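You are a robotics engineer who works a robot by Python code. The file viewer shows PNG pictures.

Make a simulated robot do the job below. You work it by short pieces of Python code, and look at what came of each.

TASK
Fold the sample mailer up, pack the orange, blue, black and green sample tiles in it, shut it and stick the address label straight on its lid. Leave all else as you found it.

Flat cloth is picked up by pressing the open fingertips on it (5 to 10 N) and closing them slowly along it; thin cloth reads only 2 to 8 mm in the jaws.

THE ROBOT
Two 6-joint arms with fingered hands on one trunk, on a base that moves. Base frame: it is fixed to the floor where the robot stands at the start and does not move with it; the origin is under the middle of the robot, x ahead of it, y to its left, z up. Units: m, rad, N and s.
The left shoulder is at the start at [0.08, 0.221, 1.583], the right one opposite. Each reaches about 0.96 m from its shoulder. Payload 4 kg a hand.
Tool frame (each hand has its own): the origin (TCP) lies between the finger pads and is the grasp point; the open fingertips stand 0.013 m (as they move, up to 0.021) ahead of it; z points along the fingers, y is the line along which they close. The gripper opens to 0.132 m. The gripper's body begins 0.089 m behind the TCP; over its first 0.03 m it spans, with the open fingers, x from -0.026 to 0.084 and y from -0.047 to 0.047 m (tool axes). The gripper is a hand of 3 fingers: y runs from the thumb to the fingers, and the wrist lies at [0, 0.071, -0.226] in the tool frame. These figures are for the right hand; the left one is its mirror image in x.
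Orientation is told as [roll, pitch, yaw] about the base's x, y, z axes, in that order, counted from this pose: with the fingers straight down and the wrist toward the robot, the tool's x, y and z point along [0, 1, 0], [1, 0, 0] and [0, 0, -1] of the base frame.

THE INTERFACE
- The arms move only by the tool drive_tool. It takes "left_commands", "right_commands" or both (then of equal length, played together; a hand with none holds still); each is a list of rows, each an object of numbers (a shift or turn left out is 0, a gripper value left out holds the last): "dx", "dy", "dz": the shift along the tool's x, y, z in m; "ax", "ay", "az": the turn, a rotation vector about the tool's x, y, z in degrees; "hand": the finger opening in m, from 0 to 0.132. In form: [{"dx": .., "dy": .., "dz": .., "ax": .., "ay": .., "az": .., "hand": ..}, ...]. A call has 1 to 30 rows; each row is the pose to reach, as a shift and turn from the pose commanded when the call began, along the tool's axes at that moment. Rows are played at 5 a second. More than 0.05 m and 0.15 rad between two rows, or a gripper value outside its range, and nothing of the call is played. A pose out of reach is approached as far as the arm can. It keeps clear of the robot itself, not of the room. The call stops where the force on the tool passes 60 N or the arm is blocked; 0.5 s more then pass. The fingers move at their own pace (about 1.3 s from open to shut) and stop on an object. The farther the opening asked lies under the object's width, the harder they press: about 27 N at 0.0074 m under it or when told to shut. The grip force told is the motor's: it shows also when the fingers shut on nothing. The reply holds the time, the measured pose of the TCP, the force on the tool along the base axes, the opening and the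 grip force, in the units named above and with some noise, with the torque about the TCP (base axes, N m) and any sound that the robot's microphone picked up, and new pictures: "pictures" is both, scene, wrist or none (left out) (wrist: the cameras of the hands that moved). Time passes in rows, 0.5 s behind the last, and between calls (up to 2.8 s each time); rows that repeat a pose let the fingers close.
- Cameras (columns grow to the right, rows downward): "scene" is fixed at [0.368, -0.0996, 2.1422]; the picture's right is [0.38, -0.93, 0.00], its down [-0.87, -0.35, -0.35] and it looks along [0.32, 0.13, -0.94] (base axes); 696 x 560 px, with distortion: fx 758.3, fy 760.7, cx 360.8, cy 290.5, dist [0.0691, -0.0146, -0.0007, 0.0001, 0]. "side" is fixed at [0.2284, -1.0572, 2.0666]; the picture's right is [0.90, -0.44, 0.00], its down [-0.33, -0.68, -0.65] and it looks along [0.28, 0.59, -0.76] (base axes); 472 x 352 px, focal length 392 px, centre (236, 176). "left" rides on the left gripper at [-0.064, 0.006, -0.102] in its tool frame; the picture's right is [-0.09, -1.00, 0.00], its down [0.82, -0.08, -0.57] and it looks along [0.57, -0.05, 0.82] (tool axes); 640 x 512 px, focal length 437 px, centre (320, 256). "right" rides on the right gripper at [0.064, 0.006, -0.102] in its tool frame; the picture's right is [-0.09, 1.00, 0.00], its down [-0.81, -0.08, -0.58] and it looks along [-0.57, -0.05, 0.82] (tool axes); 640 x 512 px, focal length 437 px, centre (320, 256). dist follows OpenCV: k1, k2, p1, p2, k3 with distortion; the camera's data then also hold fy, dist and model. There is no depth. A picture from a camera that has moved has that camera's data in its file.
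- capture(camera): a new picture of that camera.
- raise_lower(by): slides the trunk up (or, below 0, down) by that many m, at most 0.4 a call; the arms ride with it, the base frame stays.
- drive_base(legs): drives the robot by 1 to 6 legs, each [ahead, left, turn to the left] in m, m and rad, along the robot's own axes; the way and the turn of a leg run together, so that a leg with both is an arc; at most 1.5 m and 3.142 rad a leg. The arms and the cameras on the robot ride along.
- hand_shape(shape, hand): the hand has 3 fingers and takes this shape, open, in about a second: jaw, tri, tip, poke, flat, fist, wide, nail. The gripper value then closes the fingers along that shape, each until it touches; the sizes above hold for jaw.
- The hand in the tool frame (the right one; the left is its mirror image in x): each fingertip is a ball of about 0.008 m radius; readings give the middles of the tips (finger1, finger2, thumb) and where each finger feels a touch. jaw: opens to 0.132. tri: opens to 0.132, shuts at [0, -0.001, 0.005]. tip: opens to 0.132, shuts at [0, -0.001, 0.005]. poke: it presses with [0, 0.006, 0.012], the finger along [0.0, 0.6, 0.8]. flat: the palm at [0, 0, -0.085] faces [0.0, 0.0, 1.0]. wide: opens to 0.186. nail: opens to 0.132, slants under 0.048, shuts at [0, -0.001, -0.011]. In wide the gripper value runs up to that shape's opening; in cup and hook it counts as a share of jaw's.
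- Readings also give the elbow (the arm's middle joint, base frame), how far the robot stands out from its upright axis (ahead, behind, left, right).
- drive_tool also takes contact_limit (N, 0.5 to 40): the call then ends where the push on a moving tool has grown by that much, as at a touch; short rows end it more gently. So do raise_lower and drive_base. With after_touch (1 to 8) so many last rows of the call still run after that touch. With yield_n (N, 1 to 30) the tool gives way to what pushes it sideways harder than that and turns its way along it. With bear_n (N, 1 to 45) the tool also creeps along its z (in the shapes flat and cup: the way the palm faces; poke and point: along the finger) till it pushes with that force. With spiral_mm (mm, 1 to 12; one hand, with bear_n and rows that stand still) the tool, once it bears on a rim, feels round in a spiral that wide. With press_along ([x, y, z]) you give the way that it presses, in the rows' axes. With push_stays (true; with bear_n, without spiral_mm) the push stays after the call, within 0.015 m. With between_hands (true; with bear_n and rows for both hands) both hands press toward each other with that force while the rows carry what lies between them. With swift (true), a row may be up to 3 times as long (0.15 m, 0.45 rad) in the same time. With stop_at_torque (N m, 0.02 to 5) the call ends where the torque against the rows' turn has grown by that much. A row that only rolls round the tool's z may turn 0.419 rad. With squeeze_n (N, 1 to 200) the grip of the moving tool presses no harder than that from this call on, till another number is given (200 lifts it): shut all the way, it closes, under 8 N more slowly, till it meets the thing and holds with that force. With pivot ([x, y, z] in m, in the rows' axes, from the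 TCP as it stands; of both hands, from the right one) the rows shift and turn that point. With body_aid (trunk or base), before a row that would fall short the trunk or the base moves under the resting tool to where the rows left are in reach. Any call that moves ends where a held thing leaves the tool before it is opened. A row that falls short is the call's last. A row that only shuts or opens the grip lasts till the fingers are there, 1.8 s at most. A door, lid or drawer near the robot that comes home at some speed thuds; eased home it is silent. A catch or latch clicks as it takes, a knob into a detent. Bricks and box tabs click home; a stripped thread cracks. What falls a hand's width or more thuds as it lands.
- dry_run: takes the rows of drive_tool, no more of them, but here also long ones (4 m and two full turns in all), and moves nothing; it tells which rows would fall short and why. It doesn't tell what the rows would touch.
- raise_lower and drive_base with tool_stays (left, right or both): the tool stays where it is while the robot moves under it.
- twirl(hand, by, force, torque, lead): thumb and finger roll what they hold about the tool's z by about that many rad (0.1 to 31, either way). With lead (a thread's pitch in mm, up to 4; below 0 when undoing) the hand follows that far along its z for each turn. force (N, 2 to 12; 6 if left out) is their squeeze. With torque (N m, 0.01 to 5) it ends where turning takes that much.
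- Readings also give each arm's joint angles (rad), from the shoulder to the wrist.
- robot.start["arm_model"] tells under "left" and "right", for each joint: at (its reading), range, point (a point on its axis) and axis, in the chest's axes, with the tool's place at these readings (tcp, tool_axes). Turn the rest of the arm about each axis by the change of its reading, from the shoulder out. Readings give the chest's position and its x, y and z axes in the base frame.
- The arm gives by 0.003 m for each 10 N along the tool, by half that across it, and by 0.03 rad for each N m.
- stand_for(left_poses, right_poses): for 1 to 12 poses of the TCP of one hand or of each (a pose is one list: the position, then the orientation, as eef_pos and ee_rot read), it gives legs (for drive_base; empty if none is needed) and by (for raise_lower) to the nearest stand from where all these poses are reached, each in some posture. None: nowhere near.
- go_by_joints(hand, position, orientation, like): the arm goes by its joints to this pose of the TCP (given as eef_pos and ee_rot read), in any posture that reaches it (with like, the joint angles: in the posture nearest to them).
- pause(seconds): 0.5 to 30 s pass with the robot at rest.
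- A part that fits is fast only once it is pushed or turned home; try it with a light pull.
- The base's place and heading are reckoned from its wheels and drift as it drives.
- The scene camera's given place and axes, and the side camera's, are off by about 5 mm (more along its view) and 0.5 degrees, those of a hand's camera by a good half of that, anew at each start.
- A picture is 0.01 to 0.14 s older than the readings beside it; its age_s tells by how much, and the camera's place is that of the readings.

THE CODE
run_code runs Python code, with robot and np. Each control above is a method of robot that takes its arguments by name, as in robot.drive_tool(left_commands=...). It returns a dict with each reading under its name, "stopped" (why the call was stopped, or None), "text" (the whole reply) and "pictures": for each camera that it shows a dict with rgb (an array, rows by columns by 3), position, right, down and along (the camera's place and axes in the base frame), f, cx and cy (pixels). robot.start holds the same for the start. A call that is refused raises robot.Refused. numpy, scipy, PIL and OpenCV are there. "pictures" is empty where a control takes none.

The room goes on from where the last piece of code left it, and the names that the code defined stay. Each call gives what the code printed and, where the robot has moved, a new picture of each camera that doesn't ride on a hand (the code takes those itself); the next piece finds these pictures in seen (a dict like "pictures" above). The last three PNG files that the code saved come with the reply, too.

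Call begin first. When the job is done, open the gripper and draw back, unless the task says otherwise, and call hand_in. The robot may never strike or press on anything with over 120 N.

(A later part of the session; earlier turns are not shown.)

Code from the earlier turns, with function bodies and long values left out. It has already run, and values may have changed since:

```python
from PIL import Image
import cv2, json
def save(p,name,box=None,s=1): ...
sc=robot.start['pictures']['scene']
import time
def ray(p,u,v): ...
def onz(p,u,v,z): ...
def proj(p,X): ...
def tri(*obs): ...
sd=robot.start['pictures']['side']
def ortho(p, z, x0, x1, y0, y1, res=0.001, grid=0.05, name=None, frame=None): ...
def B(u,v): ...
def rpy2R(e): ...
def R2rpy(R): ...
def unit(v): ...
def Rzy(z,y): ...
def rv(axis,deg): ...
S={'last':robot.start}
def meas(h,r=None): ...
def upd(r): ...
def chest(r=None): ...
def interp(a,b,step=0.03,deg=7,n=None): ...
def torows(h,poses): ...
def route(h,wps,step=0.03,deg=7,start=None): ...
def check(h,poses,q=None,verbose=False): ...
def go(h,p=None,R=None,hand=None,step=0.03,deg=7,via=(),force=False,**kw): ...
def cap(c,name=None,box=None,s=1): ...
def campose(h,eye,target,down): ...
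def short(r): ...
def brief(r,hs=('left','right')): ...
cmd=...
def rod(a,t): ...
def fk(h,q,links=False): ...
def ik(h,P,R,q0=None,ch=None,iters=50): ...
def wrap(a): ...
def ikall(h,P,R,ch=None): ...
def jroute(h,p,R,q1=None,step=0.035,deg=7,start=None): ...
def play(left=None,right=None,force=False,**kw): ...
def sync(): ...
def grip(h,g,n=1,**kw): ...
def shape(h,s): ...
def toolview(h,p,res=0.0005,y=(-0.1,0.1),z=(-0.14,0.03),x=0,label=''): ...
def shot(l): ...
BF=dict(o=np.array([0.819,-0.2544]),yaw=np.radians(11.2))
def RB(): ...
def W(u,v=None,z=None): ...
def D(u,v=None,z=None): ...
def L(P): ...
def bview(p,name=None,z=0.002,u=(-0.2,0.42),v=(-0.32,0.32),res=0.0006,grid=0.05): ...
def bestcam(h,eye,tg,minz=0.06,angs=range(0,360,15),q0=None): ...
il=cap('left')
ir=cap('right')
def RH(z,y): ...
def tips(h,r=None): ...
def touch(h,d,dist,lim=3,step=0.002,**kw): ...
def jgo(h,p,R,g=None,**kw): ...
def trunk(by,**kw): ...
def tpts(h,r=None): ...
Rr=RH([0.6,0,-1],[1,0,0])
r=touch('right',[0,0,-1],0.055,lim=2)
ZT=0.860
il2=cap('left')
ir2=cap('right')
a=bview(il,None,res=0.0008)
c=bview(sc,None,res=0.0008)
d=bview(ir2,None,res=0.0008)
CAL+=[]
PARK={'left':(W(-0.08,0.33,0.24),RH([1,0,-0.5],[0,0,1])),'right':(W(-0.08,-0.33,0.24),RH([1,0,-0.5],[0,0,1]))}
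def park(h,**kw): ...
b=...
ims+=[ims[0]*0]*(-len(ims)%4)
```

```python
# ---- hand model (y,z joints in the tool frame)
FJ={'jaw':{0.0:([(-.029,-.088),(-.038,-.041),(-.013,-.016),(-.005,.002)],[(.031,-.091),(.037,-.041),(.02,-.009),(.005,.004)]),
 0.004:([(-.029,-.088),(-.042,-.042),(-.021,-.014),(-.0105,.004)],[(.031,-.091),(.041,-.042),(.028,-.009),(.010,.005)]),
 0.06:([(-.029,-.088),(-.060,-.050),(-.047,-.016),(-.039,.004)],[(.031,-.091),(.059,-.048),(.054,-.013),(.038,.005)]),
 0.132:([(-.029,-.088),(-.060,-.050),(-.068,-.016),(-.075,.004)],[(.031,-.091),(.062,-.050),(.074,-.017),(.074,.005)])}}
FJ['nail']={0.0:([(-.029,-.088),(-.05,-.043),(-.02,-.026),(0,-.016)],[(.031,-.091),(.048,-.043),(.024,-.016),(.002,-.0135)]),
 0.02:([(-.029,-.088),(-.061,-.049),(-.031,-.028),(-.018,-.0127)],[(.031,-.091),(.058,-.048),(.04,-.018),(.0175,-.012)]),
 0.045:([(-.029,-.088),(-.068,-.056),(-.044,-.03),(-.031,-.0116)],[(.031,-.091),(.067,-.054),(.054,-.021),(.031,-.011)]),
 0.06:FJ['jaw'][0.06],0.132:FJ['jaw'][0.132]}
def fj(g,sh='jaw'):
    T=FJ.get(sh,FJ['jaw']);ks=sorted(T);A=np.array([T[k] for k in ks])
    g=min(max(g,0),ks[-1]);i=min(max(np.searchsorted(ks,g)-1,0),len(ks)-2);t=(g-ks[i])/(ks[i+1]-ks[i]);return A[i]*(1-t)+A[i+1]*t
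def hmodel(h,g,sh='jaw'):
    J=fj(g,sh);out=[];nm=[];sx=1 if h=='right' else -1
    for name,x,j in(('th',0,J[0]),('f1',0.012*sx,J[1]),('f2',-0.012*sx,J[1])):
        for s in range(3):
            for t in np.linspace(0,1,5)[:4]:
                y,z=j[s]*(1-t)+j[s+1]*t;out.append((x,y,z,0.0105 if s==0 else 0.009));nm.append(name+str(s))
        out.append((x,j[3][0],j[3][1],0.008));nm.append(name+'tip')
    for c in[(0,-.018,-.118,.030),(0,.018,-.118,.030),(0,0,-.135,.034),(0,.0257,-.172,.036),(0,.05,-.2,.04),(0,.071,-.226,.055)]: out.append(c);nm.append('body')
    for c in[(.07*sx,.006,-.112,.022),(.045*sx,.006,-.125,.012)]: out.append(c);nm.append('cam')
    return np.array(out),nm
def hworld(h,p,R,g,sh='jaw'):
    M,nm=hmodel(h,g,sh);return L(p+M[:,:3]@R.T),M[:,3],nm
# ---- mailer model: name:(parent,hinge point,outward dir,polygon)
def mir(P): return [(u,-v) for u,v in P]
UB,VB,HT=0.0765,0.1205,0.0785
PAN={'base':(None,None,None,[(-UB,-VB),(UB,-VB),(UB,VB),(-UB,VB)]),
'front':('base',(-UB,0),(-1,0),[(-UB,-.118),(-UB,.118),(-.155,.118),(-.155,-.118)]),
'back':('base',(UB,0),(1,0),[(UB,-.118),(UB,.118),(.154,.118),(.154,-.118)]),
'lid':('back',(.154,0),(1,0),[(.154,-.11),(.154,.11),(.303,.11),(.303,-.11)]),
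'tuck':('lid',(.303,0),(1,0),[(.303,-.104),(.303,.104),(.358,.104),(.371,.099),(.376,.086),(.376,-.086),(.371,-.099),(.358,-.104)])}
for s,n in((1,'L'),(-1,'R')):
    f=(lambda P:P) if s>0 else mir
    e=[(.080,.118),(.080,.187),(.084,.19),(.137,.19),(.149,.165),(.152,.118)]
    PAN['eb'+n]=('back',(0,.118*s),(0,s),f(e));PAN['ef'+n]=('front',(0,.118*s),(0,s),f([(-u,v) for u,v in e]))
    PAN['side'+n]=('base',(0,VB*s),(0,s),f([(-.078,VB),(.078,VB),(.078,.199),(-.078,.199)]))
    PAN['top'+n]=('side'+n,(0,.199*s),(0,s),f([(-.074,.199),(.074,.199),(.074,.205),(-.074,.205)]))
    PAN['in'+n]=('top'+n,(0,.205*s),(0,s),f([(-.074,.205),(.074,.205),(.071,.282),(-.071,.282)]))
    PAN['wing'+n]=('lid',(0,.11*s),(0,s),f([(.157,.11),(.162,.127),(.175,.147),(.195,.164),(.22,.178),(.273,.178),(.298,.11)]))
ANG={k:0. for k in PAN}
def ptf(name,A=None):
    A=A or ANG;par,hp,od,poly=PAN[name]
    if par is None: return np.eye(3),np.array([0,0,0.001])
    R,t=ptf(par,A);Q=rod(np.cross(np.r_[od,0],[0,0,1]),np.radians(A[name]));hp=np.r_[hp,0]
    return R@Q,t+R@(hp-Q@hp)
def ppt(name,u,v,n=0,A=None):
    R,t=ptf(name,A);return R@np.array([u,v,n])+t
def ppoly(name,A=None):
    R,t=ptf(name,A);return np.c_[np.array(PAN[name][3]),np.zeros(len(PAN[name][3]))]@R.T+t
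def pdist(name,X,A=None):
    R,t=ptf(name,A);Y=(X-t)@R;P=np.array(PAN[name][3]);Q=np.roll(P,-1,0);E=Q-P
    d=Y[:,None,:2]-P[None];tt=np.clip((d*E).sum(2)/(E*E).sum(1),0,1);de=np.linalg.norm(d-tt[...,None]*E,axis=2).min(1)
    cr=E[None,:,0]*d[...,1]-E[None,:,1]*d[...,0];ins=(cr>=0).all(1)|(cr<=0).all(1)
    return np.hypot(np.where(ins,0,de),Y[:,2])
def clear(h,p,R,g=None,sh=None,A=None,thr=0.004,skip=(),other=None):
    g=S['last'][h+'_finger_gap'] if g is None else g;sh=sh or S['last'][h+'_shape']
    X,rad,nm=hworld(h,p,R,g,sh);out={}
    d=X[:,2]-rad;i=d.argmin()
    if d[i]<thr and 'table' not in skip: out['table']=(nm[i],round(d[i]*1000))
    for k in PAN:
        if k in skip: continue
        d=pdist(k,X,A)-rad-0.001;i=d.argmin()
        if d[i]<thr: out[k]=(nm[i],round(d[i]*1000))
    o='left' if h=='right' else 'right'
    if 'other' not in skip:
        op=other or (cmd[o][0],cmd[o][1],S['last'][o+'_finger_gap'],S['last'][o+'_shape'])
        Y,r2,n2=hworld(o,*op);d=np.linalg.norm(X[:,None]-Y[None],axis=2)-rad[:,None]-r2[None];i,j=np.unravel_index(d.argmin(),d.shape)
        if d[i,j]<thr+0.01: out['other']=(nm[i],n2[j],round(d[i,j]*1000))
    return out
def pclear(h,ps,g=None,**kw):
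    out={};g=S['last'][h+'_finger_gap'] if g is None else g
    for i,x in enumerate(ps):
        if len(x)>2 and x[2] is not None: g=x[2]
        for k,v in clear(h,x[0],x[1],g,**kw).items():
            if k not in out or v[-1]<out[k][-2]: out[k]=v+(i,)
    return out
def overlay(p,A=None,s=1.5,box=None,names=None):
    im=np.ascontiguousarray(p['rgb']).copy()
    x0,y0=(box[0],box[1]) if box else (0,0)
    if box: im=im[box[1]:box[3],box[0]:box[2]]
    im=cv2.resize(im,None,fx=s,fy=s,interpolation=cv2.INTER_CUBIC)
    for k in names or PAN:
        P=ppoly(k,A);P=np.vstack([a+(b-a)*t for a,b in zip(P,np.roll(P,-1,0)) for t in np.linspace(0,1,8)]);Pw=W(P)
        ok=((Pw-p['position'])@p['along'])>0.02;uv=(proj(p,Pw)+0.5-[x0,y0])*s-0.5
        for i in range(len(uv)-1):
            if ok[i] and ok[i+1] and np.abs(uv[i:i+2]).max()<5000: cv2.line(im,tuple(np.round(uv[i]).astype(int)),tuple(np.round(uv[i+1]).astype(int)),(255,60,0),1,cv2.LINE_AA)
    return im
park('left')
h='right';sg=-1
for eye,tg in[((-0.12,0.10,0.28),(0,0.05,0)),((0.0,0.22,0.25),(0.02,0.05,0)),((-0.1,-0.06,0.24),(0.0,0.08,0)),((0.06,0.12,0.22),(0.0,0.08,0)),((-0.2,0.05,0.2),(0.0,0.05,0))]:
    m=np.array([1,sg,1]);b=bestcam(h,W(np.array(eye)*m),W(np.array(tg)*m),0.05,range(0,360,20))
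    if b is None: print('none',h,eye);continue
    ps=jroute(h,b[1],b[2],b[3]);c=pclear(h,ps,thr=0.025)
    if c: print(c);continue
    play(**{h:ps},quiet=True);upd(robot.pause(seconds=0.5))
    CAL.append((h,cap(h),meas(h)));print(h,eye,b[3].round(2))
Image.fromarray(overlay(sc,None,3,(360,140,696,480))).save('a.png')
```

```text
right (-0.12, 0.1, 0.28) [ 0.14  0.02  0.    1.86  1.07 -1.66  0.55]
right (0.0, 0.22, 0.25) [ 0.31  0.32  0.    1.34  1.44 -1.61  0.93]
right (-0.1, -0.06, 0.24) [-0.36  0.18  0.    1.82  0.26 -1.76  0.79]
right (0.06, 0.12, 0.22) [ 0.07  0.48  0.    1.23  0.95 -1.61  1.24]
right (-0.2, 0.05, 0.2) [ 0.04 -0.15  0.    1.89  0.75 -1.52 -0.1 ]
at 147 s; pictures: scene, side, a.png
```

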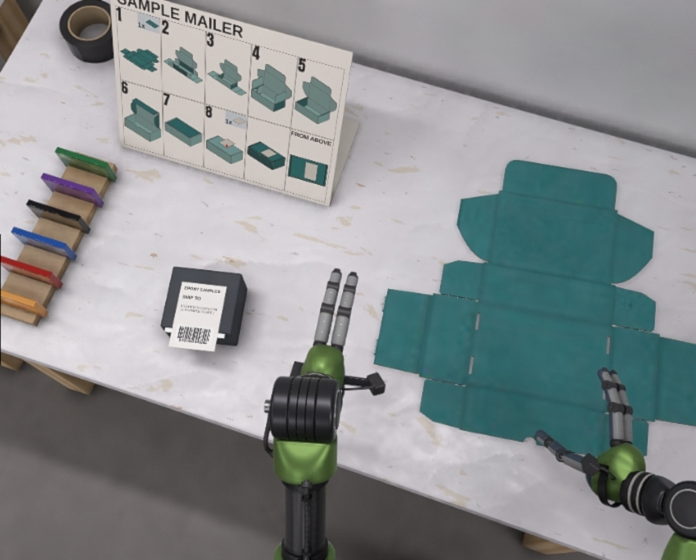

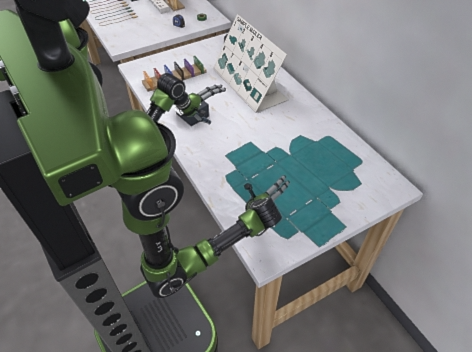

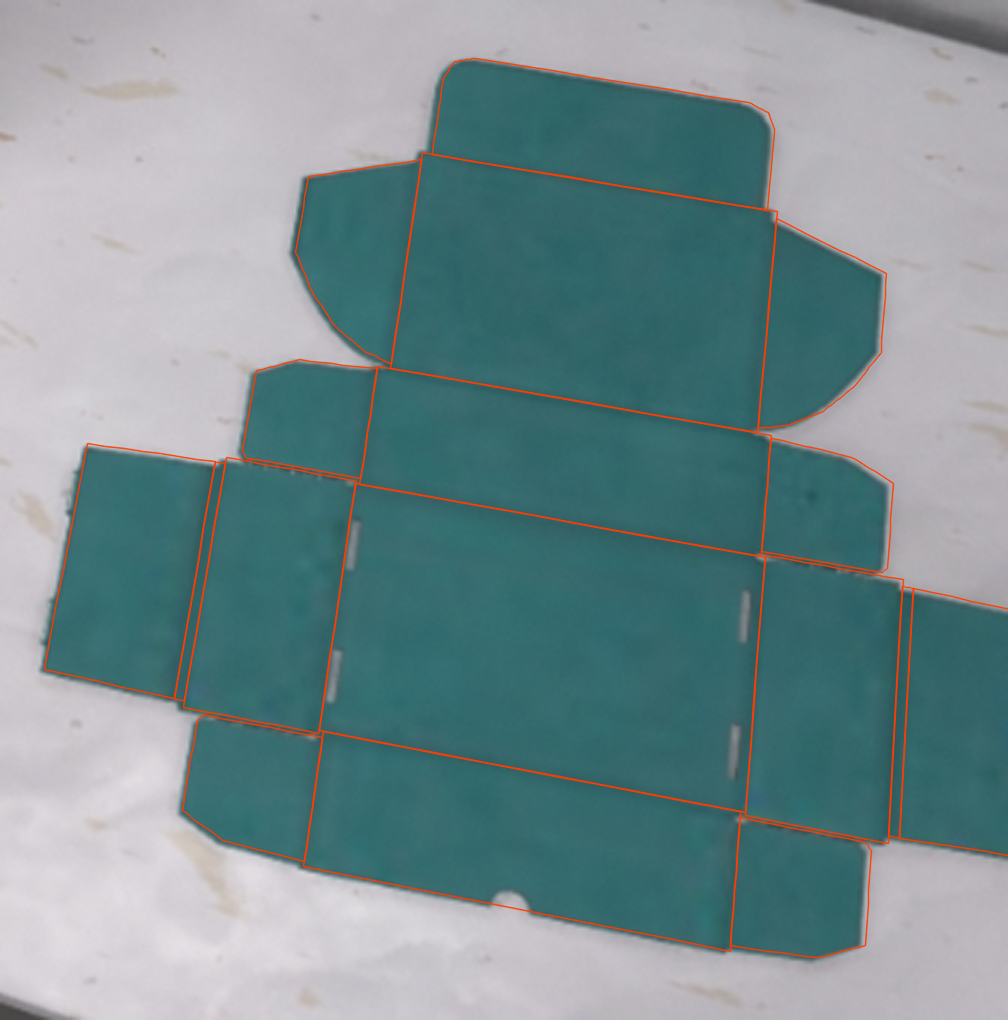

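```python
from scipy.optimize import least_squares
def teal(im):
    f=im.astype(np.float32)+4;return np.clip(((f[...,1]-f[...,0])/(f[...,1]+f[...,0])-0.06)/0.16,0,1)
res=0.0005;U=(-0.2,0.42);V=(-0.32,0.32)
def uv2px(u,v): return (V[1]-v)/res,(U[1]-u)/res
TM=np.zeros((int(round((U[1]-U[0])/res)),int(round((V[1]-V[0])/res))),np.float32)
for k in PAN: cv2.fillPoly(TM,[np.round(np.array([uv2px(*q) for q in PAN[k][3]])*16).astype(np.int32)],1,shift=4)
feat=[]
for su in(1,-1):
    for sv in(1,-1):
        cv2.fillPoly(TM,[np.round(np.array([uv2px(su*a,sv*b) for a,b in[(.0265,.112),(.0575,.112),(.0575,.1166),(.0265,.1166)]])*16).astype(np.int32)],0,shift=4)
        feat+=[(su*.042,sv*.1143),(su*.071,sv*.282),(su*.140,sv*.183)]
cv2.circle(TM,tuple(int(x) for x in uv2px(-.155,0)),int(0.0105/res),0,-1);feat+=[(-.152,0),(.273,.178),(.273,-.178),(.16,.118),(.16,-.118),(.3,.11),(.3,-.11)]
obs=[]
for ci,(h,p,(tp,tR)) in enumerate(CAL):
    im=bview(p,None,0.002,U,V,res,0);m=teal(im);valid=im.sum(2)>0
    fing=(im[...,2].astype(int)-im[...,1]>6)&(im.sum(2)<330)
    for fi,(u,v) in enumerate(feat):
        x,y=[int(round(t)) for t in uv2px(u,v)];a=42 if abs(u)==.042 else 30;sr=30
        T=TM[y-a:y+a,x-a:x+a];I=m[y-a-sr:y+a+sr,x-a-sr:x+a+sr]
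        if I.shape!=(2*(a+sr),)*2: continue
        c=cv2.matchTemplate(I,T,cv2.TM_CCOEFF_NORMED);j,i=np.unravel_index(c.argmax(),c.shape)
        sl=np.s_[y-a+j-sr:y+a+j-sr,x-a+i-sr:x+a+i-sr]
        if c.max()<0.75 or not valid[sl].all() or fing[sl].mean()>0.02 or min(i,j)==0 or max(i,j)==2*sr: continue
        X=W(u-(j-sr)*res,v-(i-sr)*res,0.002)
        if np.linalg.norm(X-p['position'])>0.5: continue
        obs.append((ci,fi,proj(p,X)[0]))
print(len(obs),[sum(o[0]==i for o in obs) for i in range(len(CAL))])
def fixcam(p,x):
    A=np.stack([p['right'],p['down'],p['along']],1);q=dict(p);q['position']=p['position']+A@x[:3]
    A=A@cv2.Rodrigues(np.array(x[3:6],float))[0];q['right'],q['down'],q['along']=A.T;return q
F0=np.array(feat)
def resid(x):
    he={'left':x[:6],'right':x[6:12]};o=x[12:14];yaw=x[14];sc_=x[15];dF=x[16:].reshape(-1,2)
    c,s=np.cos(yaw),np.sin(yaw);P=((F0*(1+sc_)+dF)@np.array([[c,s],[-s,c]])+o);P=W(np.c_[P,np.full(len(P),0.0015)])
    cams=[fixcam(c[1],he[c[0]]) for c in CAL]
    r=[(proj(cams[ci],P[fi])[0]-uv)/1.5 for ci,fi,uv in obs]
    return np.r_[np.ravel(r),x[[0,1,2,6,7,8]]/0.003,x[[3,4,5,9,10,11]]/0.006,dF.ravel()/0.0007]
sol=least_squares(resid,np.zeros(16+2*len(feat)),loss='soft_l1',x_scale=0.003);x=sol.x
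print(x[:6],x[6:12],x[12:16],np.std(resid(x)[:2*len(obs)])*1.5)
rr=resid(x)[:2*len(obs)].reshape(-1,2)*1.5
for i in range(len(CAL)): print(i,CAL[i][0],np.array([r_ for r_,o in zip(rr,obs) if o[0]==i]).reshape(-1,2).mean(0).round(1))
print((x[16:].reshape(-1,2)*1000).round(1).tolist())
```

```text
59 [4, 6, 2, 3, 8, 2, 5, 7, 8, 4, 3, 7]
[-0.0015  0.004   0.0046 -0.0046  0.0026  0.0025] [-0.0028  0.0019 -0.0001 -0.0044  0.0025  0.0011] [-0.004  -0.0036  0.0118 -0.0124] 0.7491147983646029
0 left [-0.9  0.2]
1 right [-0.7  0. ]
2 left [-0.2 -0.1]
3 left [-0.4  0.6]
4 left [0.2 0.5]
5 left [-0.4 -0. ]
6 left [ 0.9 -1.2]
7 right [1.  0.2]
8 right [0.1 0.2]
9 right [-0.2 -0.6]
10 right [-0.6 -0.8]
11 right [0.1 0.5]
[[-1.2, 0.6], [-0.1, 0.0], [-0.1, -0.2], [-1.8, -0.3], [0.0, -0.0], [0.0, 0.0], [0.7, 0.3], [0.2, 0.0], [0.0, 0.0], [0.7, -0.1], [0.0, -0.1], [-0.0, 0.0], [0.0, -0.4], [0.1, -0.1], [-0.1, 0.0], [-0.2, 0.4], [0.2, 0.1], [0.1, -0.1], [-0.1, -0.0]]
at 147 s; pictures: none, as the robot has not moved
```

```python
HE={'left':x[:6].copy(),'right':x[6:12].copy(),'scene':np.zeros(6),'side':np.zeros(6)}
BF['o']=W(x[12],x[13],0)[:2];BF['yaw']+=x[14];print(BF,np.degrees(BF['yaw']))
k_=0.989
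for k in PAN:
    par,hp,od,poly=PAN[k];PAN[k]=(par,None if hp is None else tuple(np.array(hp)*k_),od,[tuple(np.array(q)*k_) for q in poly])
UB*=k_;VB*=k_;HT*=k_
def cap(c,name=None,box=None,s=1):
    p=fixcam(robot.capture(camera=c)['pictures'][c],HE[c])
    if name: save(p,name,box,s)
    return p
TMs=cv2.GaussianBlur(TM,(0,0),2)
for cn,p in(('scene',sc),('side',sd)):
    im=ortho(p,0.002,U[0],U[1],V[0],V[1],res,0,None,frame=lambda P:W(P*[k_,k_,1]));m=teal(im);ob=[]
    for fi,(u,v) in enumerate(feat):
        if abs(u)==.042 and cn=='side': continue
        xx,y=[int(round(t)) for t in uv2px(u,v)];a=40;sr=30
        T=TMs[y-a:y+a,xx-a:xx+a];I=m[y-a-sr:y+a+sr,xx-a-sr:xx+a+sr]
        if I.shape!=(2*(a+sr),)*2: continue
        c=cv2.matchTemplate(I,T,cv2.TM_CCOEFF_NORMED);j,i=np.unravel_index(c.argmax(),c.shape)
        if c.max()<0.75 or min(i,j)==0 or max(i,j)==2*sr or (im[y-a:y+a,xx-a:xx+a].sum(2)==0).any(): continue
        ob.append((W(u*k_,v*k_,0.0015),proj(p,W((u-(j-sr)*res)*k_,(v-(i-sr)*res)*k_,0.002))[0]))
    f=lambda y:np.r_[np.ravel([proj(fixcam(p,y),X)[0]-uv for X,uv in ob])/0.5,y[:3]/[0.008,0.008,0.015],y[3:]/0.01]
    y=least_squares(f,np.zeros(6),loss='soft_l1',x_scale=0.005).x;HE[cn]=y;print(cn,len(ob),y,np.std(f(y)[:-6])*.5)
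Image.fromarray(overlay(cap('scene'),None,3,(360,140,696,480))).save('a.png')
Image.fromarray(np.hstack([overlay(fixcam(ir,HE['right']),None,1.3),overlay(fixcam(il2,HE['left']),None,1.3)])).save('b.png')
```

```text
{'o': array([ 0.8157, -0.2587]), 'yaw': np.float64(0.20728878418381658)} 11.876772474130862
scene 17 [ 0.006   0.0007  0.0067 -0.0046  0.0002 -0.0099] 0.39863290846030375
side 15 [ 0.0036  0.     -0.0059 -0.0003 -0.0009 -0.0049] 0.27817190574315975
at 147 s; pictures: a.png, b.png
```

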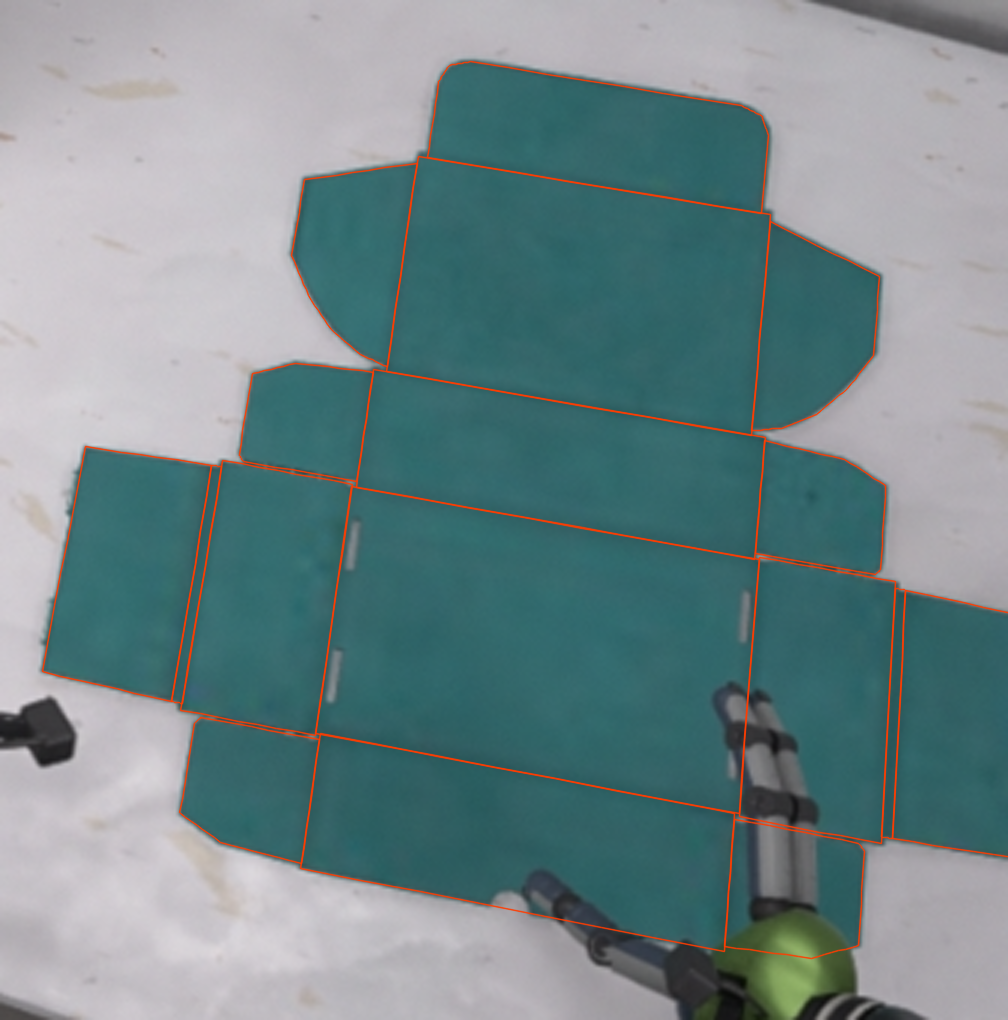

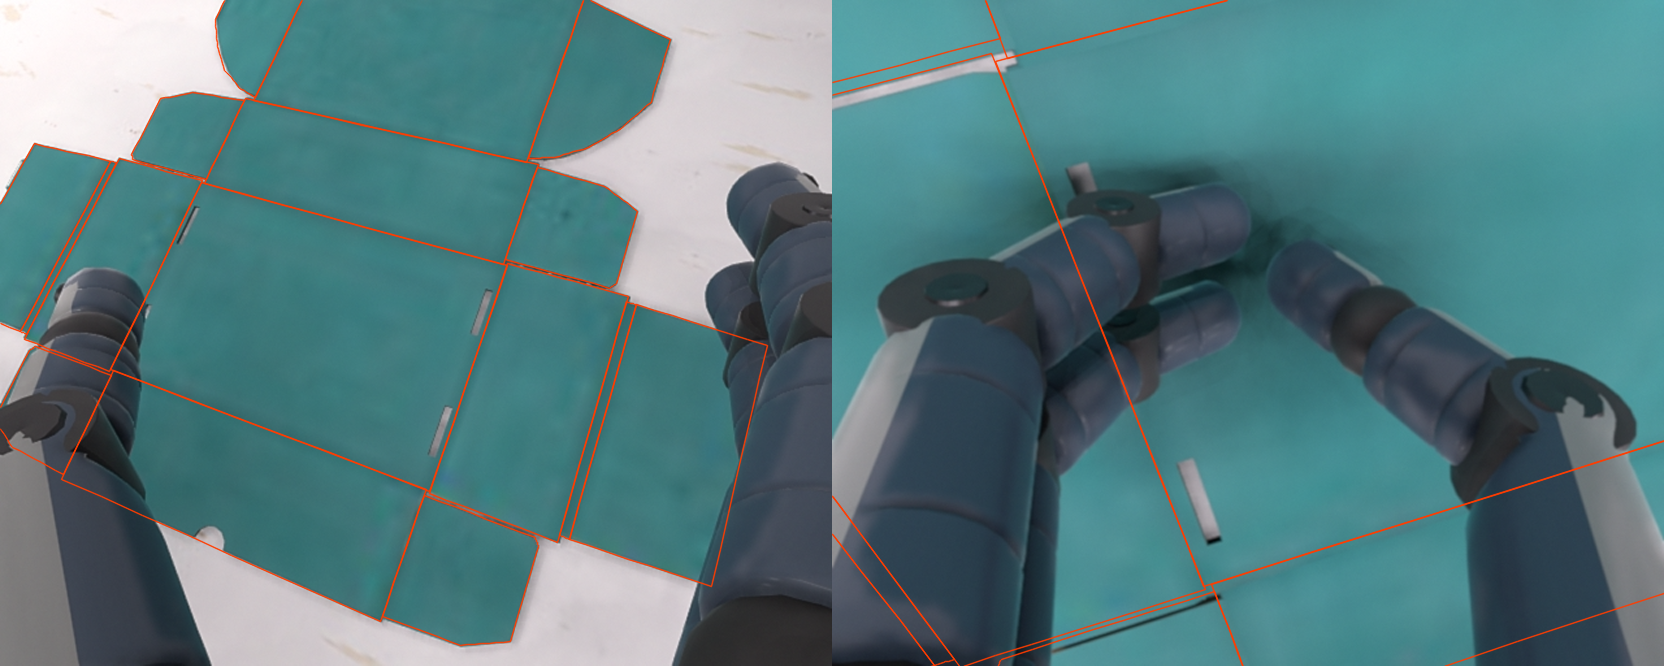

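```python
def tipT(g,which='th',sh='jaw'):
    J=fj(g,sh);j=J[0 if which=='th' else 1][3];return np.array([0,j[0],j[1]])
def at(P,R,off): return W(P)-R@np.array(off)
def sgo(h,p,R,g=None,thr=0.008,skip=(),lin=False,via=(),step=0.03,deg=7,**kw):
    if lin: ps=route(h,list(via)+[(p,R)],step,deg)
    else:
        ps=[];a=cmd[h]
        for w in list(via)+[(p,R)]:
            ps+=jroute(h,w[0],w[1],start=a);a=w
    if g is not None: ps=[x[:2]+(g,) for x in ps]
    c=pclear(h,ps,thr=thr,skip=skip)
    if g is not None: c.update(pclear(h,[x[:2] for x in ps[:5]],thr=thr,skip=skip))
    if c: raise Exception('clearance %s'%c)
    return play(**{h:ps},**kw)
def bear(h,n,d=(0,0,-1),rows=6,stay=True):
    R=cmd[h][1];r=play(**{h:[cmd[h]]*rows},bear_n=n,press_along=[float(t) for t in R.T@unit(D(d))],**({'push_stays':True} if stay else {}));return r
def tilt(deg,fw): # hand leaning so that it points along fw (unit u,v), thumb low and behind
    fw=np.r_[unit(fw),0];a=np.radians(deg);return RH(fw*np.sin(a)+np.array([0,0,-1])*np.cos(a),fw)
Rr=tilt(42,(1,0))
sgo('right',at((-0.175,-0.065,0.05),Rr,tipT(0.06)),Rr,0.06)
Rl=RH([0,0,-1],[0,1,0])
sgo('left',W(0.01,0.045,0.05),Rl,0.1,via=[(W(0.0,0.1,0.12),RH([0.3,0,-1],[0.5,1,0]))])
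r=touch('left',[0,0,-1],0.045,lim=3);print(tips('left'),tpts('left'))
r=bear('left',10);print(tips('left'),tpts('left'))
r=touch('right',[0,0,-1],0.05,lim=2);print(tips('right'),tpts('right'))
p=cap('right','a.png',None,1.5)
```

```text
right p [ 0.6838 -0.353   0.9388] F [0.0, -0.2, -0.2] gap 0.0593 g 0.1 q [-0.32 -0.1   0.    1.99 -0.01 -1.85  0.27] err [ 0.2 -0.1 -0.3]
   right joints allow a turn about the tool's z of [2.443, -3.316]
  left p [ 0.816  -0.2133  0.9114] F [0.2, 0.1, -0.2] gap 0.0994 g 0.2 q [-0.25  0.6   0.    0.98  0.68 -1.39  1.8 ] err [-0.3 -0.7  1.4]
   left joints allow a turn about the tool's z of [0.873, -1.047]
  left p [ 0.8172 -0.2121  0.8761] F [0.3, -0.9, 1.2] gap 0.0993 g 0.1 q [-0.25  0.62  0.    0.85  0.69 -1.3   1.73] err [0. 0. 0.]
   left_touch [None, [0.0105, 0.0626, 0.0136], None]
   left joints allow a turn about the tool's z of [0.524, -1.047]
   stopped in row 20 (left hand) the force on the tool changed by as much as was asked; the commanded pose now lies on the row's line, as far along as the tool got
  STOPPED stopped in row 20 (left hand): the force on the tool changed by as much as was asked; the commanded pose now lies on the row's line, as far along as the tool got
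[[ 0.0237  0.1034  0.0111]
 [-0.0002  0.103   0.0117]
 [ 0.0108 -0.0141  0.011 ]] [None, array([0.0008, 0.108 , 0.0026]), None]
  left p [ 0.8157 -0.2118  0.8755] F [-2.18, -0.55, 8.42] gap 0.0995 g 0.1 q [-0.25  0.63  0.    0.83  0.69 -1.29  1.73] err [0. 0. 0.]
   left_still pressing with 10
   left_touch [[-0.0109, 0.0623, 0.0146], [0.0114, 0.062, 0.014], [0.0005, -0.065, 0.0129]]
   left joints allow a turn about the tool's z of [0.524, -1.047]
[[ 0.022   0.1041  0.011 ]
 [-0.0019  0.1036  0.0116]
 [ 0.0096 -0.0134  0.01  ]] [array([0.0206, 0.1083, 0.0015]), array([-0.0017,  0.108 ,  0.002 ]), array([ 0.0092, -0.019 ,  0.002 ])]
  right p [ 0.6844 -0.3514  0.8992] F [0.1, 0.6, 0.4] gap 0.0593 g 0.1 q [-0.32 -0.12  0.    1.88 -0.01 -1.73  0.27] err [0. 0. 0.]
   left_still pressing with 10
   left_touch [None, [0.012, 0.0611, 0.0138], [-0.0011, -0.0617, 0.0133]]
   right joints allow a turn about the tool's z of [2.618, -3.316]
   stopped in row 23 (right hand) the force on the tool changed by as much as was asked; the commanded pose now lies on the row's line, as far along as the tool got
  STOPPED stopped in row 23 (right hand): the force on the tool changed by as much as was asked; the commanded pose now lies on the row's line, as far along as the tool got
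[[-0.1161 -0.0519  0.0614]
 [-0.116  -0.0762  0.0613]
 [-0.1741 -0.0638  0.0102]] [None, None, None]
at 165 s; pictures: scene, side, a.png
```

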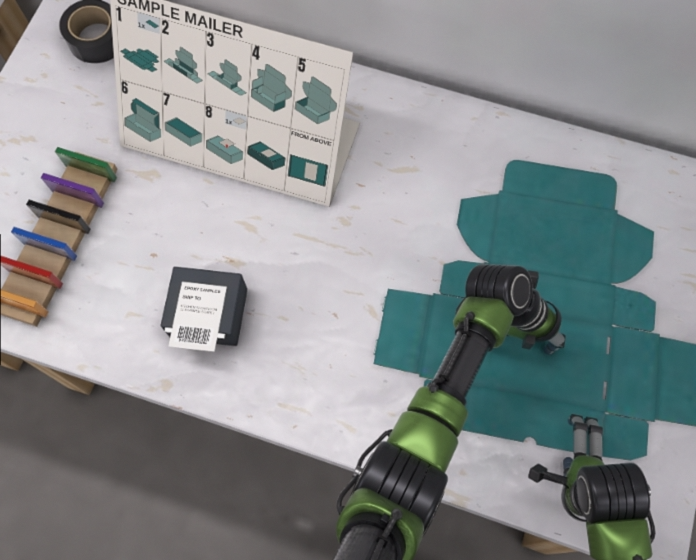

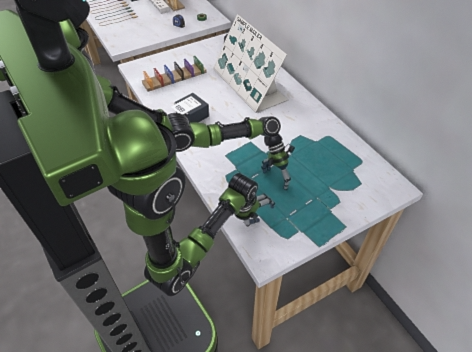

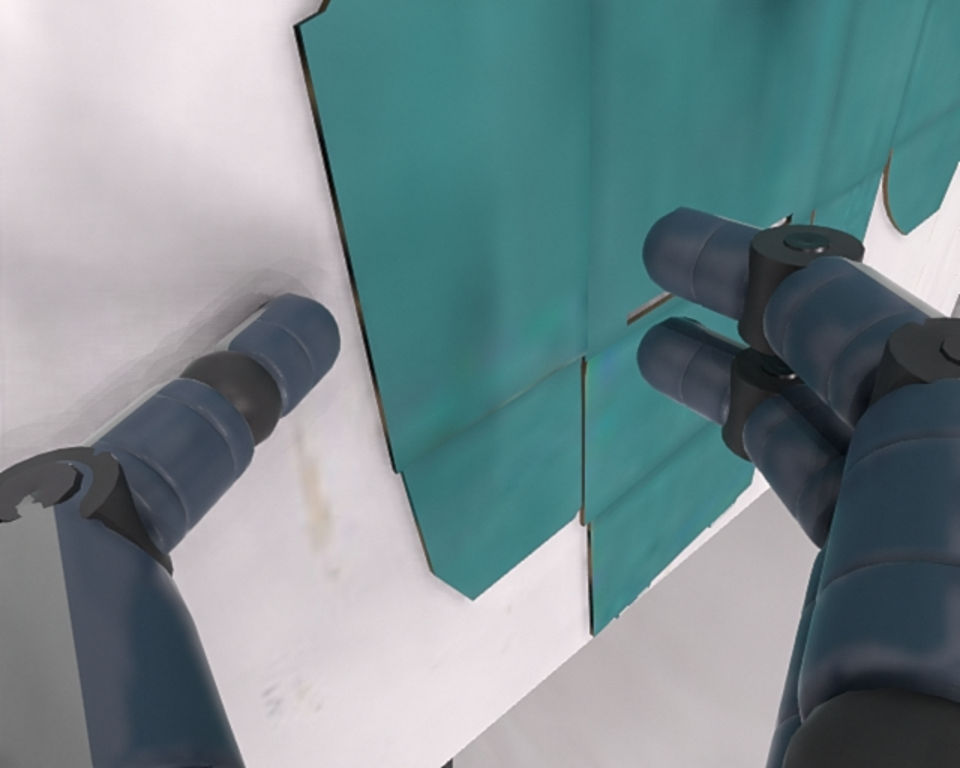

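```python
def FL(h,r=None):
    r=r or S['last'];return (np.array(r.get(h+'_mean force',r[h+'_force']))@RB()).round(1)
def rel(h,d,n=1,hold=0,g=None,**kw):
    p,R=cmd[h];ps=[(p+D(d)*(i+1)/n,R)+(() if g is None else (g,)) for i in range(n)];ps+=[ps[-1]]*hold
    return play(**{h:ps},quiet=True,**kw)
def st(h,k=2): print('  tip',tips(h)[k].round(4),'F',FL(h),'touch',[None if t is None else t.tolist() for t in tpts(h)],S['last'].get('stopped') or '',[ (a,S['last'][a]) for a in S['last'] if 'sound' in a or 'hear' in a])
rel('right',[0.008,0,-0.0005],2,3);st('right')
ims=[]
for i in range(7):
    rel('right',[0.002,0,0],1,3);st('right')
    ims.append(cap('right')['rgb'][130:330,130:330])
    if FL('right')[0]<-5: break
Image.fromarray(np.hstack(ims)).resize((260*len(ims),260)).save('a.png')
```

```text
tip [-0.1661 -0.0646  0.0106] F [-0.3 -0.2  1.7] touch [None, None, [-0.1615, -0.0654, 0.0014]]  []
  tip [-0.1646 -0.0659  0.0105] F [-1.4 -0.1  4.2] touch [None, None, [-0.1607, -0.0656, 0.0007]]  []
  tip [-0.1634 -0.0634  0.0101] F [-1.7 -0.1  4.8] touch [None, None, [-0.1602, -0.0625, -0.0005]]  []
  tip [-0.1602 -0.0646  0.0105] F [-1.7  0.3  4.6] touch [None, None, [-0.1563, -0.0643, 0.0012]]  []
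  tip [-0.1594 -0.0648  0.0099] F [-1.8 -0.1  4.5] touch [None, None, [-0.1562, -0.0635, -0.0004]]  []
  tip [-0.159  -0.0647  0.01  ] F [-5.  -0.2  6.3] touch [None, None, [-0.1548, -0.0649, 0.0022]]  []
  tip [-0.1591 -0.0651  0.0095] F [-5.8 -0.5  5.8] touch [None, None, [-0.1534, -0.0652, 0.0031]]  []
at 173 s; pictures: scene, side, a.png
```

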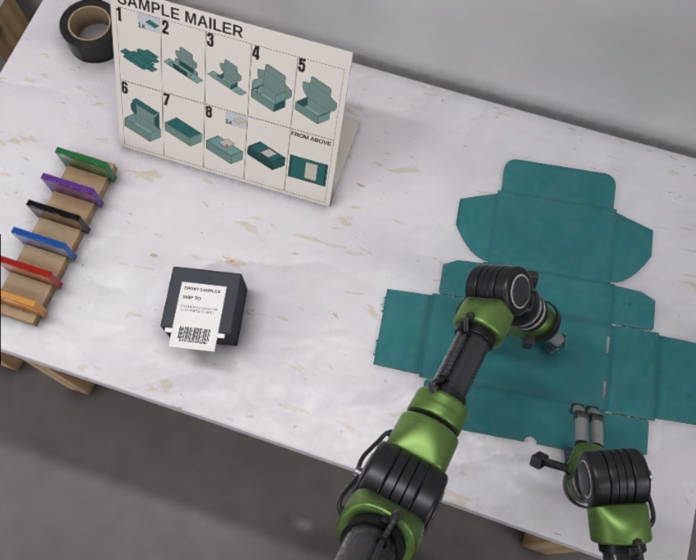

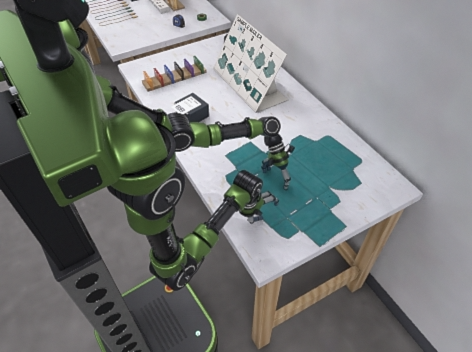

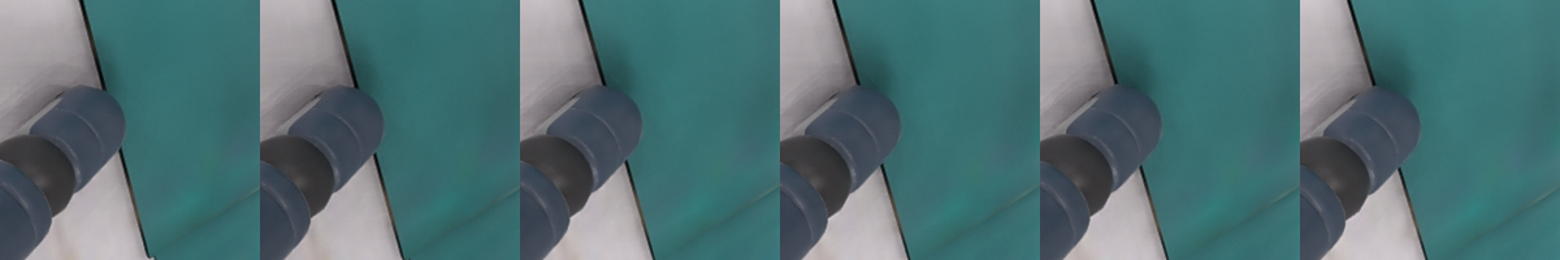

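```python
def arcpt(hinge,axis,P,deg): return np.array(hinge)+rv(axis,deg)@(np.array(P)-np.array(hinge))
p0,R0_=cmd['right'];nail0=np.array([-0.1533,-0.065,0.001]);hg=np.array([-UB,0,0.001]);axF=np.array([0,1.,0])
def fpose(a,rot=0.5):
    Q=rv(D(axF),a*rot);return (W(arcpt(hg,axF,nail0,a))+Q@(p0-W(nail0)),Q@R0_)
ims=[]
for a0,a1 in((0,4),(4,10),(10,20)):
    play(right=[fpose(a,0.2) for a in np.linspace(a0,a1,5)[1:]]+[fpose(a1,0.2)]*3,quiet=True);st('right')
    ims.append(cap('right')['rgb'])
Image.fromarray(np.hstack(ims)).save('a.png');print(FL('left'),S['last']['right_joint angles'])
```

```text
tip [-0.1576 -0.0661  0.0147] F [-2.6  0.1 -0.8] touch [None, None, [-0.1536, -0.0638, 0.0043]]  []
  tip [-0.1523 -0.0647  0.0234] F [-0.1  0.2  0.2] touch [None, None, None]  []
  tip [-0.1476 -0.0645  0.036 ] F [ 0.3 -0.1  0.3] touch [None, None, None]  []
[ 0.2 -0.8 11. ] [-0.29, 0.0, 0.0, 1.847, 0.005, -1.878, 0.239]
at 178 s; pictures: scene, side, a.png
```

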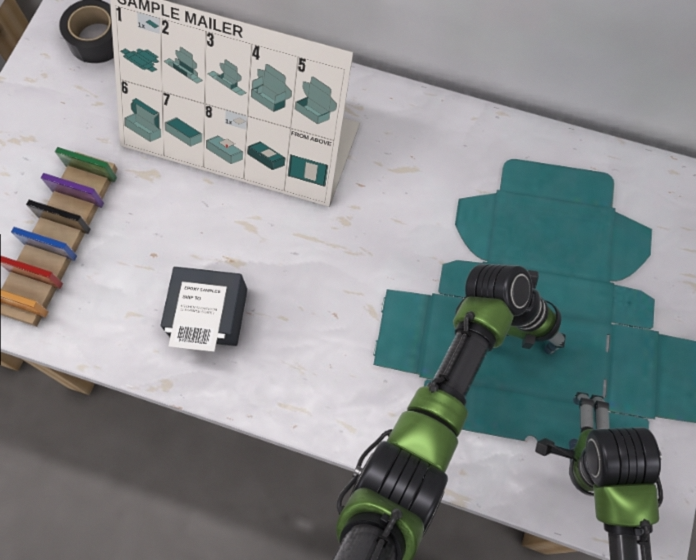

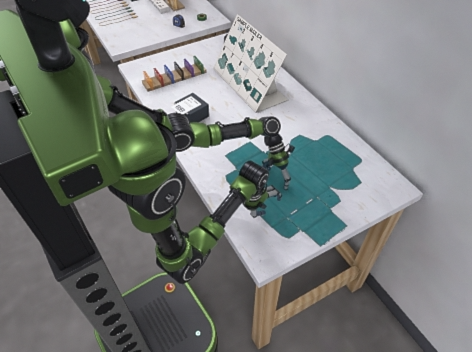

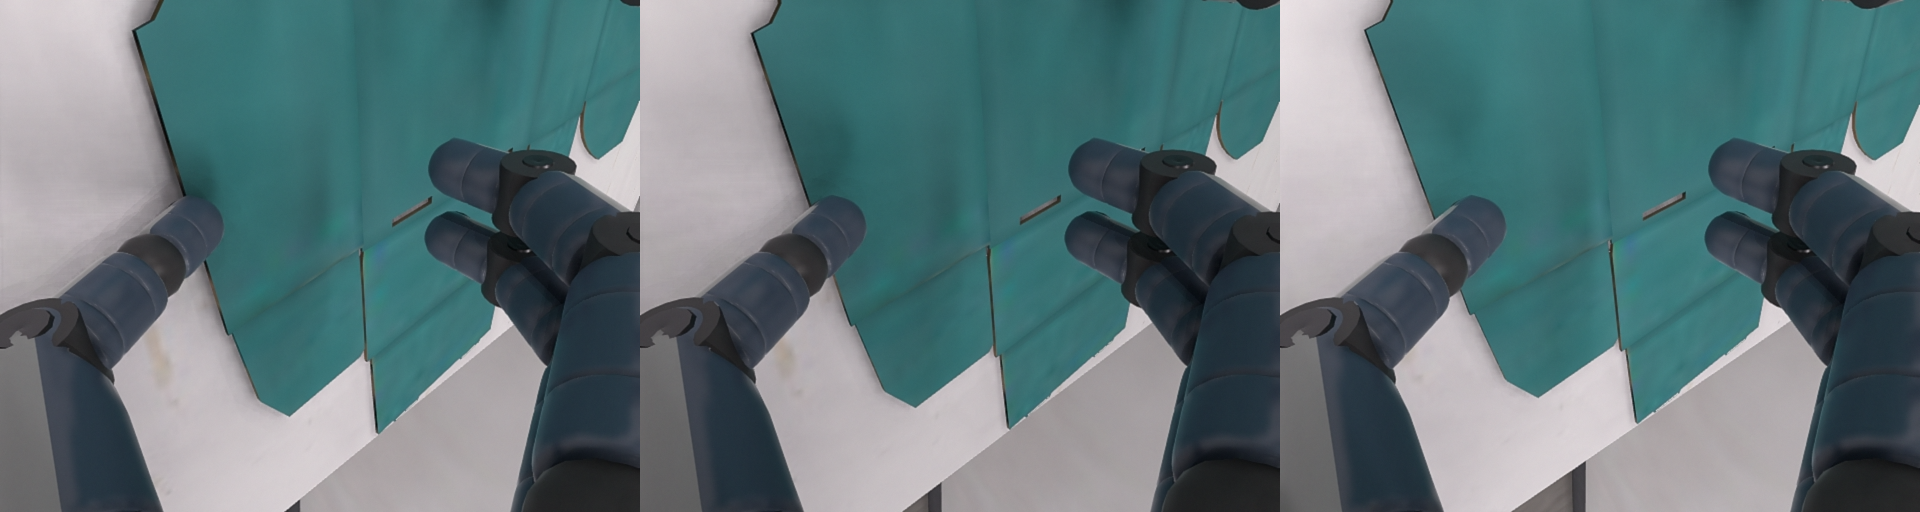

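```python
def edge_samples(ds=0.008):
    out=[]
    for k in PAN:
        P=np.array(PAN[k][3])
        for a,b in zip(P,np.roll(P,-1,0)):
            n=int(np.linalg.norm(b-a)/ds)
            for t in (np.arange(n)+.5)/max(n,1): out.append((k,a+(b-a)*t,unit(b-a)))
    return out
ES=edge_samples();ESk={k:np.array([i for i,e in enumerate(ES) if e[0]==k],int) for k in PAN};ESp=np.array([np.r_[e[1],0] for e in ES]);ESt=np.array([np.r_[e[2],0] for e in ES])
def es_world(A,T=False):
    X=np.zeros_like(ESp);Tn=X.copy()
    for k,ix in ESk.items():
        R,t=ptf(k,A);X[ix]=ESp[ix]@R.T+t;Tn[ix]=ESt[ix]@R.T
    return (W(X),Tn@RB().T) if T else W(X)
def samp(im,uv): return cv2.remap(im,uv[...,0].astype(np.float32),uv[...,1].astype(np.float32),cv2.INTER_LINEAR,borderValue=-1)
def fit(pics,names=(),pose=True,search=(0.012,0.008,0.005,0.003),prior=25,verbose=True):
    names=list(names);x0=np.r_[BF['o'],BF['yaw'],[np.radians(ANG[k]) for k in names]];x=x0.copy()
    def setx(x):
        if pose: BF['o']=x[:2].copy();BF['yaw']=x[2]
        for k,a in zip(names,x[3:]): ANG[k]=float(np.degrees(a))
    pre=[(teal(p['rgb']),p['rgb'].astype(np.float32).min(2)) for p in pics]
    for sr in search:
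        setx(x);X,T=es_world(ANG,True);ob=[]
        for p,(tm,br) in zip(pics,pre):
            H,Wd=tm.shape;dep=(X-p['position'])@p['along'];uv=proj(p,X);t=proj(p,X+T*0.001)-uv;t/=np.linalg.norm(t,axis=1)[:,None]+1e-9;n=np.c_[-t[:,1],t[:,0]]
            M=np.zeros((H,Wd),np.float32)
            for k in PAN:
                P=ppoly(k);P=W(P);d=(P-p['position'])@p['along'];P2=[]
                for a,b,da,db in zip(P,np.roll(P,-1,0),d,np.roll(d,-1)):
                    if da>0.02: P2.append(a)
                    if (da>0.02)!=(db>0.02): P2.append(a+(b-a)*(0.02-da)/(db-da))
                if len(P2)>2: cv2.fillPoly(M,[np.round(np.clip(proj(p,np.array(P2)),-2e4,2e4)*8).astype(np.int32)],1,shift=3)
            m1=samp(M,(uv+2.5*n)[None])[0];m2=samp(M,(uv-2.5*n)[None])[0];m3=samp(M,(uv+6*n)[None])[0];m4=samp(M,(uv-6*n)[None])[0]
            for i in np.where((dep>0.04)&(np.minimum(m1,m2)>=0)&(np.abs(m1-m2)>0.7))[0]:
                nn=n[i]*(1 if m2[i]>m1[i] else -1)
                if (m3[i] if m2[i]>m1[i] else m4[i])>0.3: continue
                Ls=max(3,sr*p['f']/dep[i]);s=np.arange(-Ls-4,Ls+4.01,0.5);q=(uv[i]+s[:,None]*nn)[None];a=samp(tm,q)[0];b=samp(br,q)[0]
                if a.min()<0: continue
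                g=b[4:]-b[:-4];best=None
                for j in np.argsort(-g)[:6]:
                    jj=j+2
                    if g[j]>25 and 7<=jj<len(s)-7 and a[max(0,jj-14):jj-3].max()>0.7 and a[jj+6]<0.3 and b[jj+6]>105: best=s[jj];break
                if best is not None: ob.append((id(p),i,uv[i]+best*nn,nn))
        G=[(p,np.array([o[1] for o in ob if o[0]==id(p)],int),np.array([o[2] for o in ob if o[0]==id(p)]),np.array([o[3] for o in ob if o[0]==id(p)])) for p in pics];G=[g for g in G if len(g[1])]
        def f(y):
            setx(y);X=es_world(ANG)
            return np.r_[np.concatenate([((proj(p,X[ix])-q)*nn).sum(1)*np.minimum(1,((X[ix]-p['position'])@p['along'])/p['f']/0.0012) for p,ix,q,nn in G]),(y-x0)[:2]/0.02,(y-x0)[2]/0.1,(y-x0)[3:]/np.radians(prior)]
        s_=least_squares(f,x,loss='cauchy',x_scale=np.r_[0.002,0.002,0.01,[0.03]*len(names)]);x=s_.x
    setx(x)
    if verbose: print('fit n',[len(g[1]) for g in G],'med',np.median(np.abs(s_.fun)).round(2),'o',BF['o'],'yaw',np.degrees(BF['yaw']).round(2),{k:(round(ANG[k],1),sum(np.isin(g[1],ESk[k]).sum() for g in G)) for k in names})
def look(cams=('scene','side','left','right')):
    return {c:cap(c) for c in cams}
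def show(I,ov=True,name='a.png'):
    ims=[]
    for c,p in I.items():
        if c in('scene','side'):
            ctr=proj(p,W(0.06,0,0.05))[0];hw=(160,128) if c=='scene' else (100,80);H,Wd=p['rgb'].shape[:2]
            x0=int(np.clip(ctr[0]-hw[0],0,Wd-2*hw[0]));y0=int(np.clip(ctr[1]-hw[1],0,H-2*hw[1]));box=(x0,y0,x0+2*hw[0],y0+2*hw[1]);s=400/hw[0]
        else: box=None;s=1.25
        ims.append(overlay(p,None,s,box,None if ov else ['base']))
    if len(ims)>2:
        ims+=[ims[0]*0]*(len(ims)%2);out=np.vstack([np.hstack(ims[i:i+2]) for i in range(0,len(ims),2)])
    else: out=np.hstack(ims)
    Image.fromarray(out).save(name)
I=look();t=time.time();fit(list(I.values()),['front']);print(time.time()-t);show(I)
```

```text
fit n [179, 200, 26, 72] med 0.51 o [ 0.8176 -0.258 ] yaw 12.5 {'front': (1.4, np.int64(60))}
1.6913232803344727
at 178 s; pictures: a.png
```

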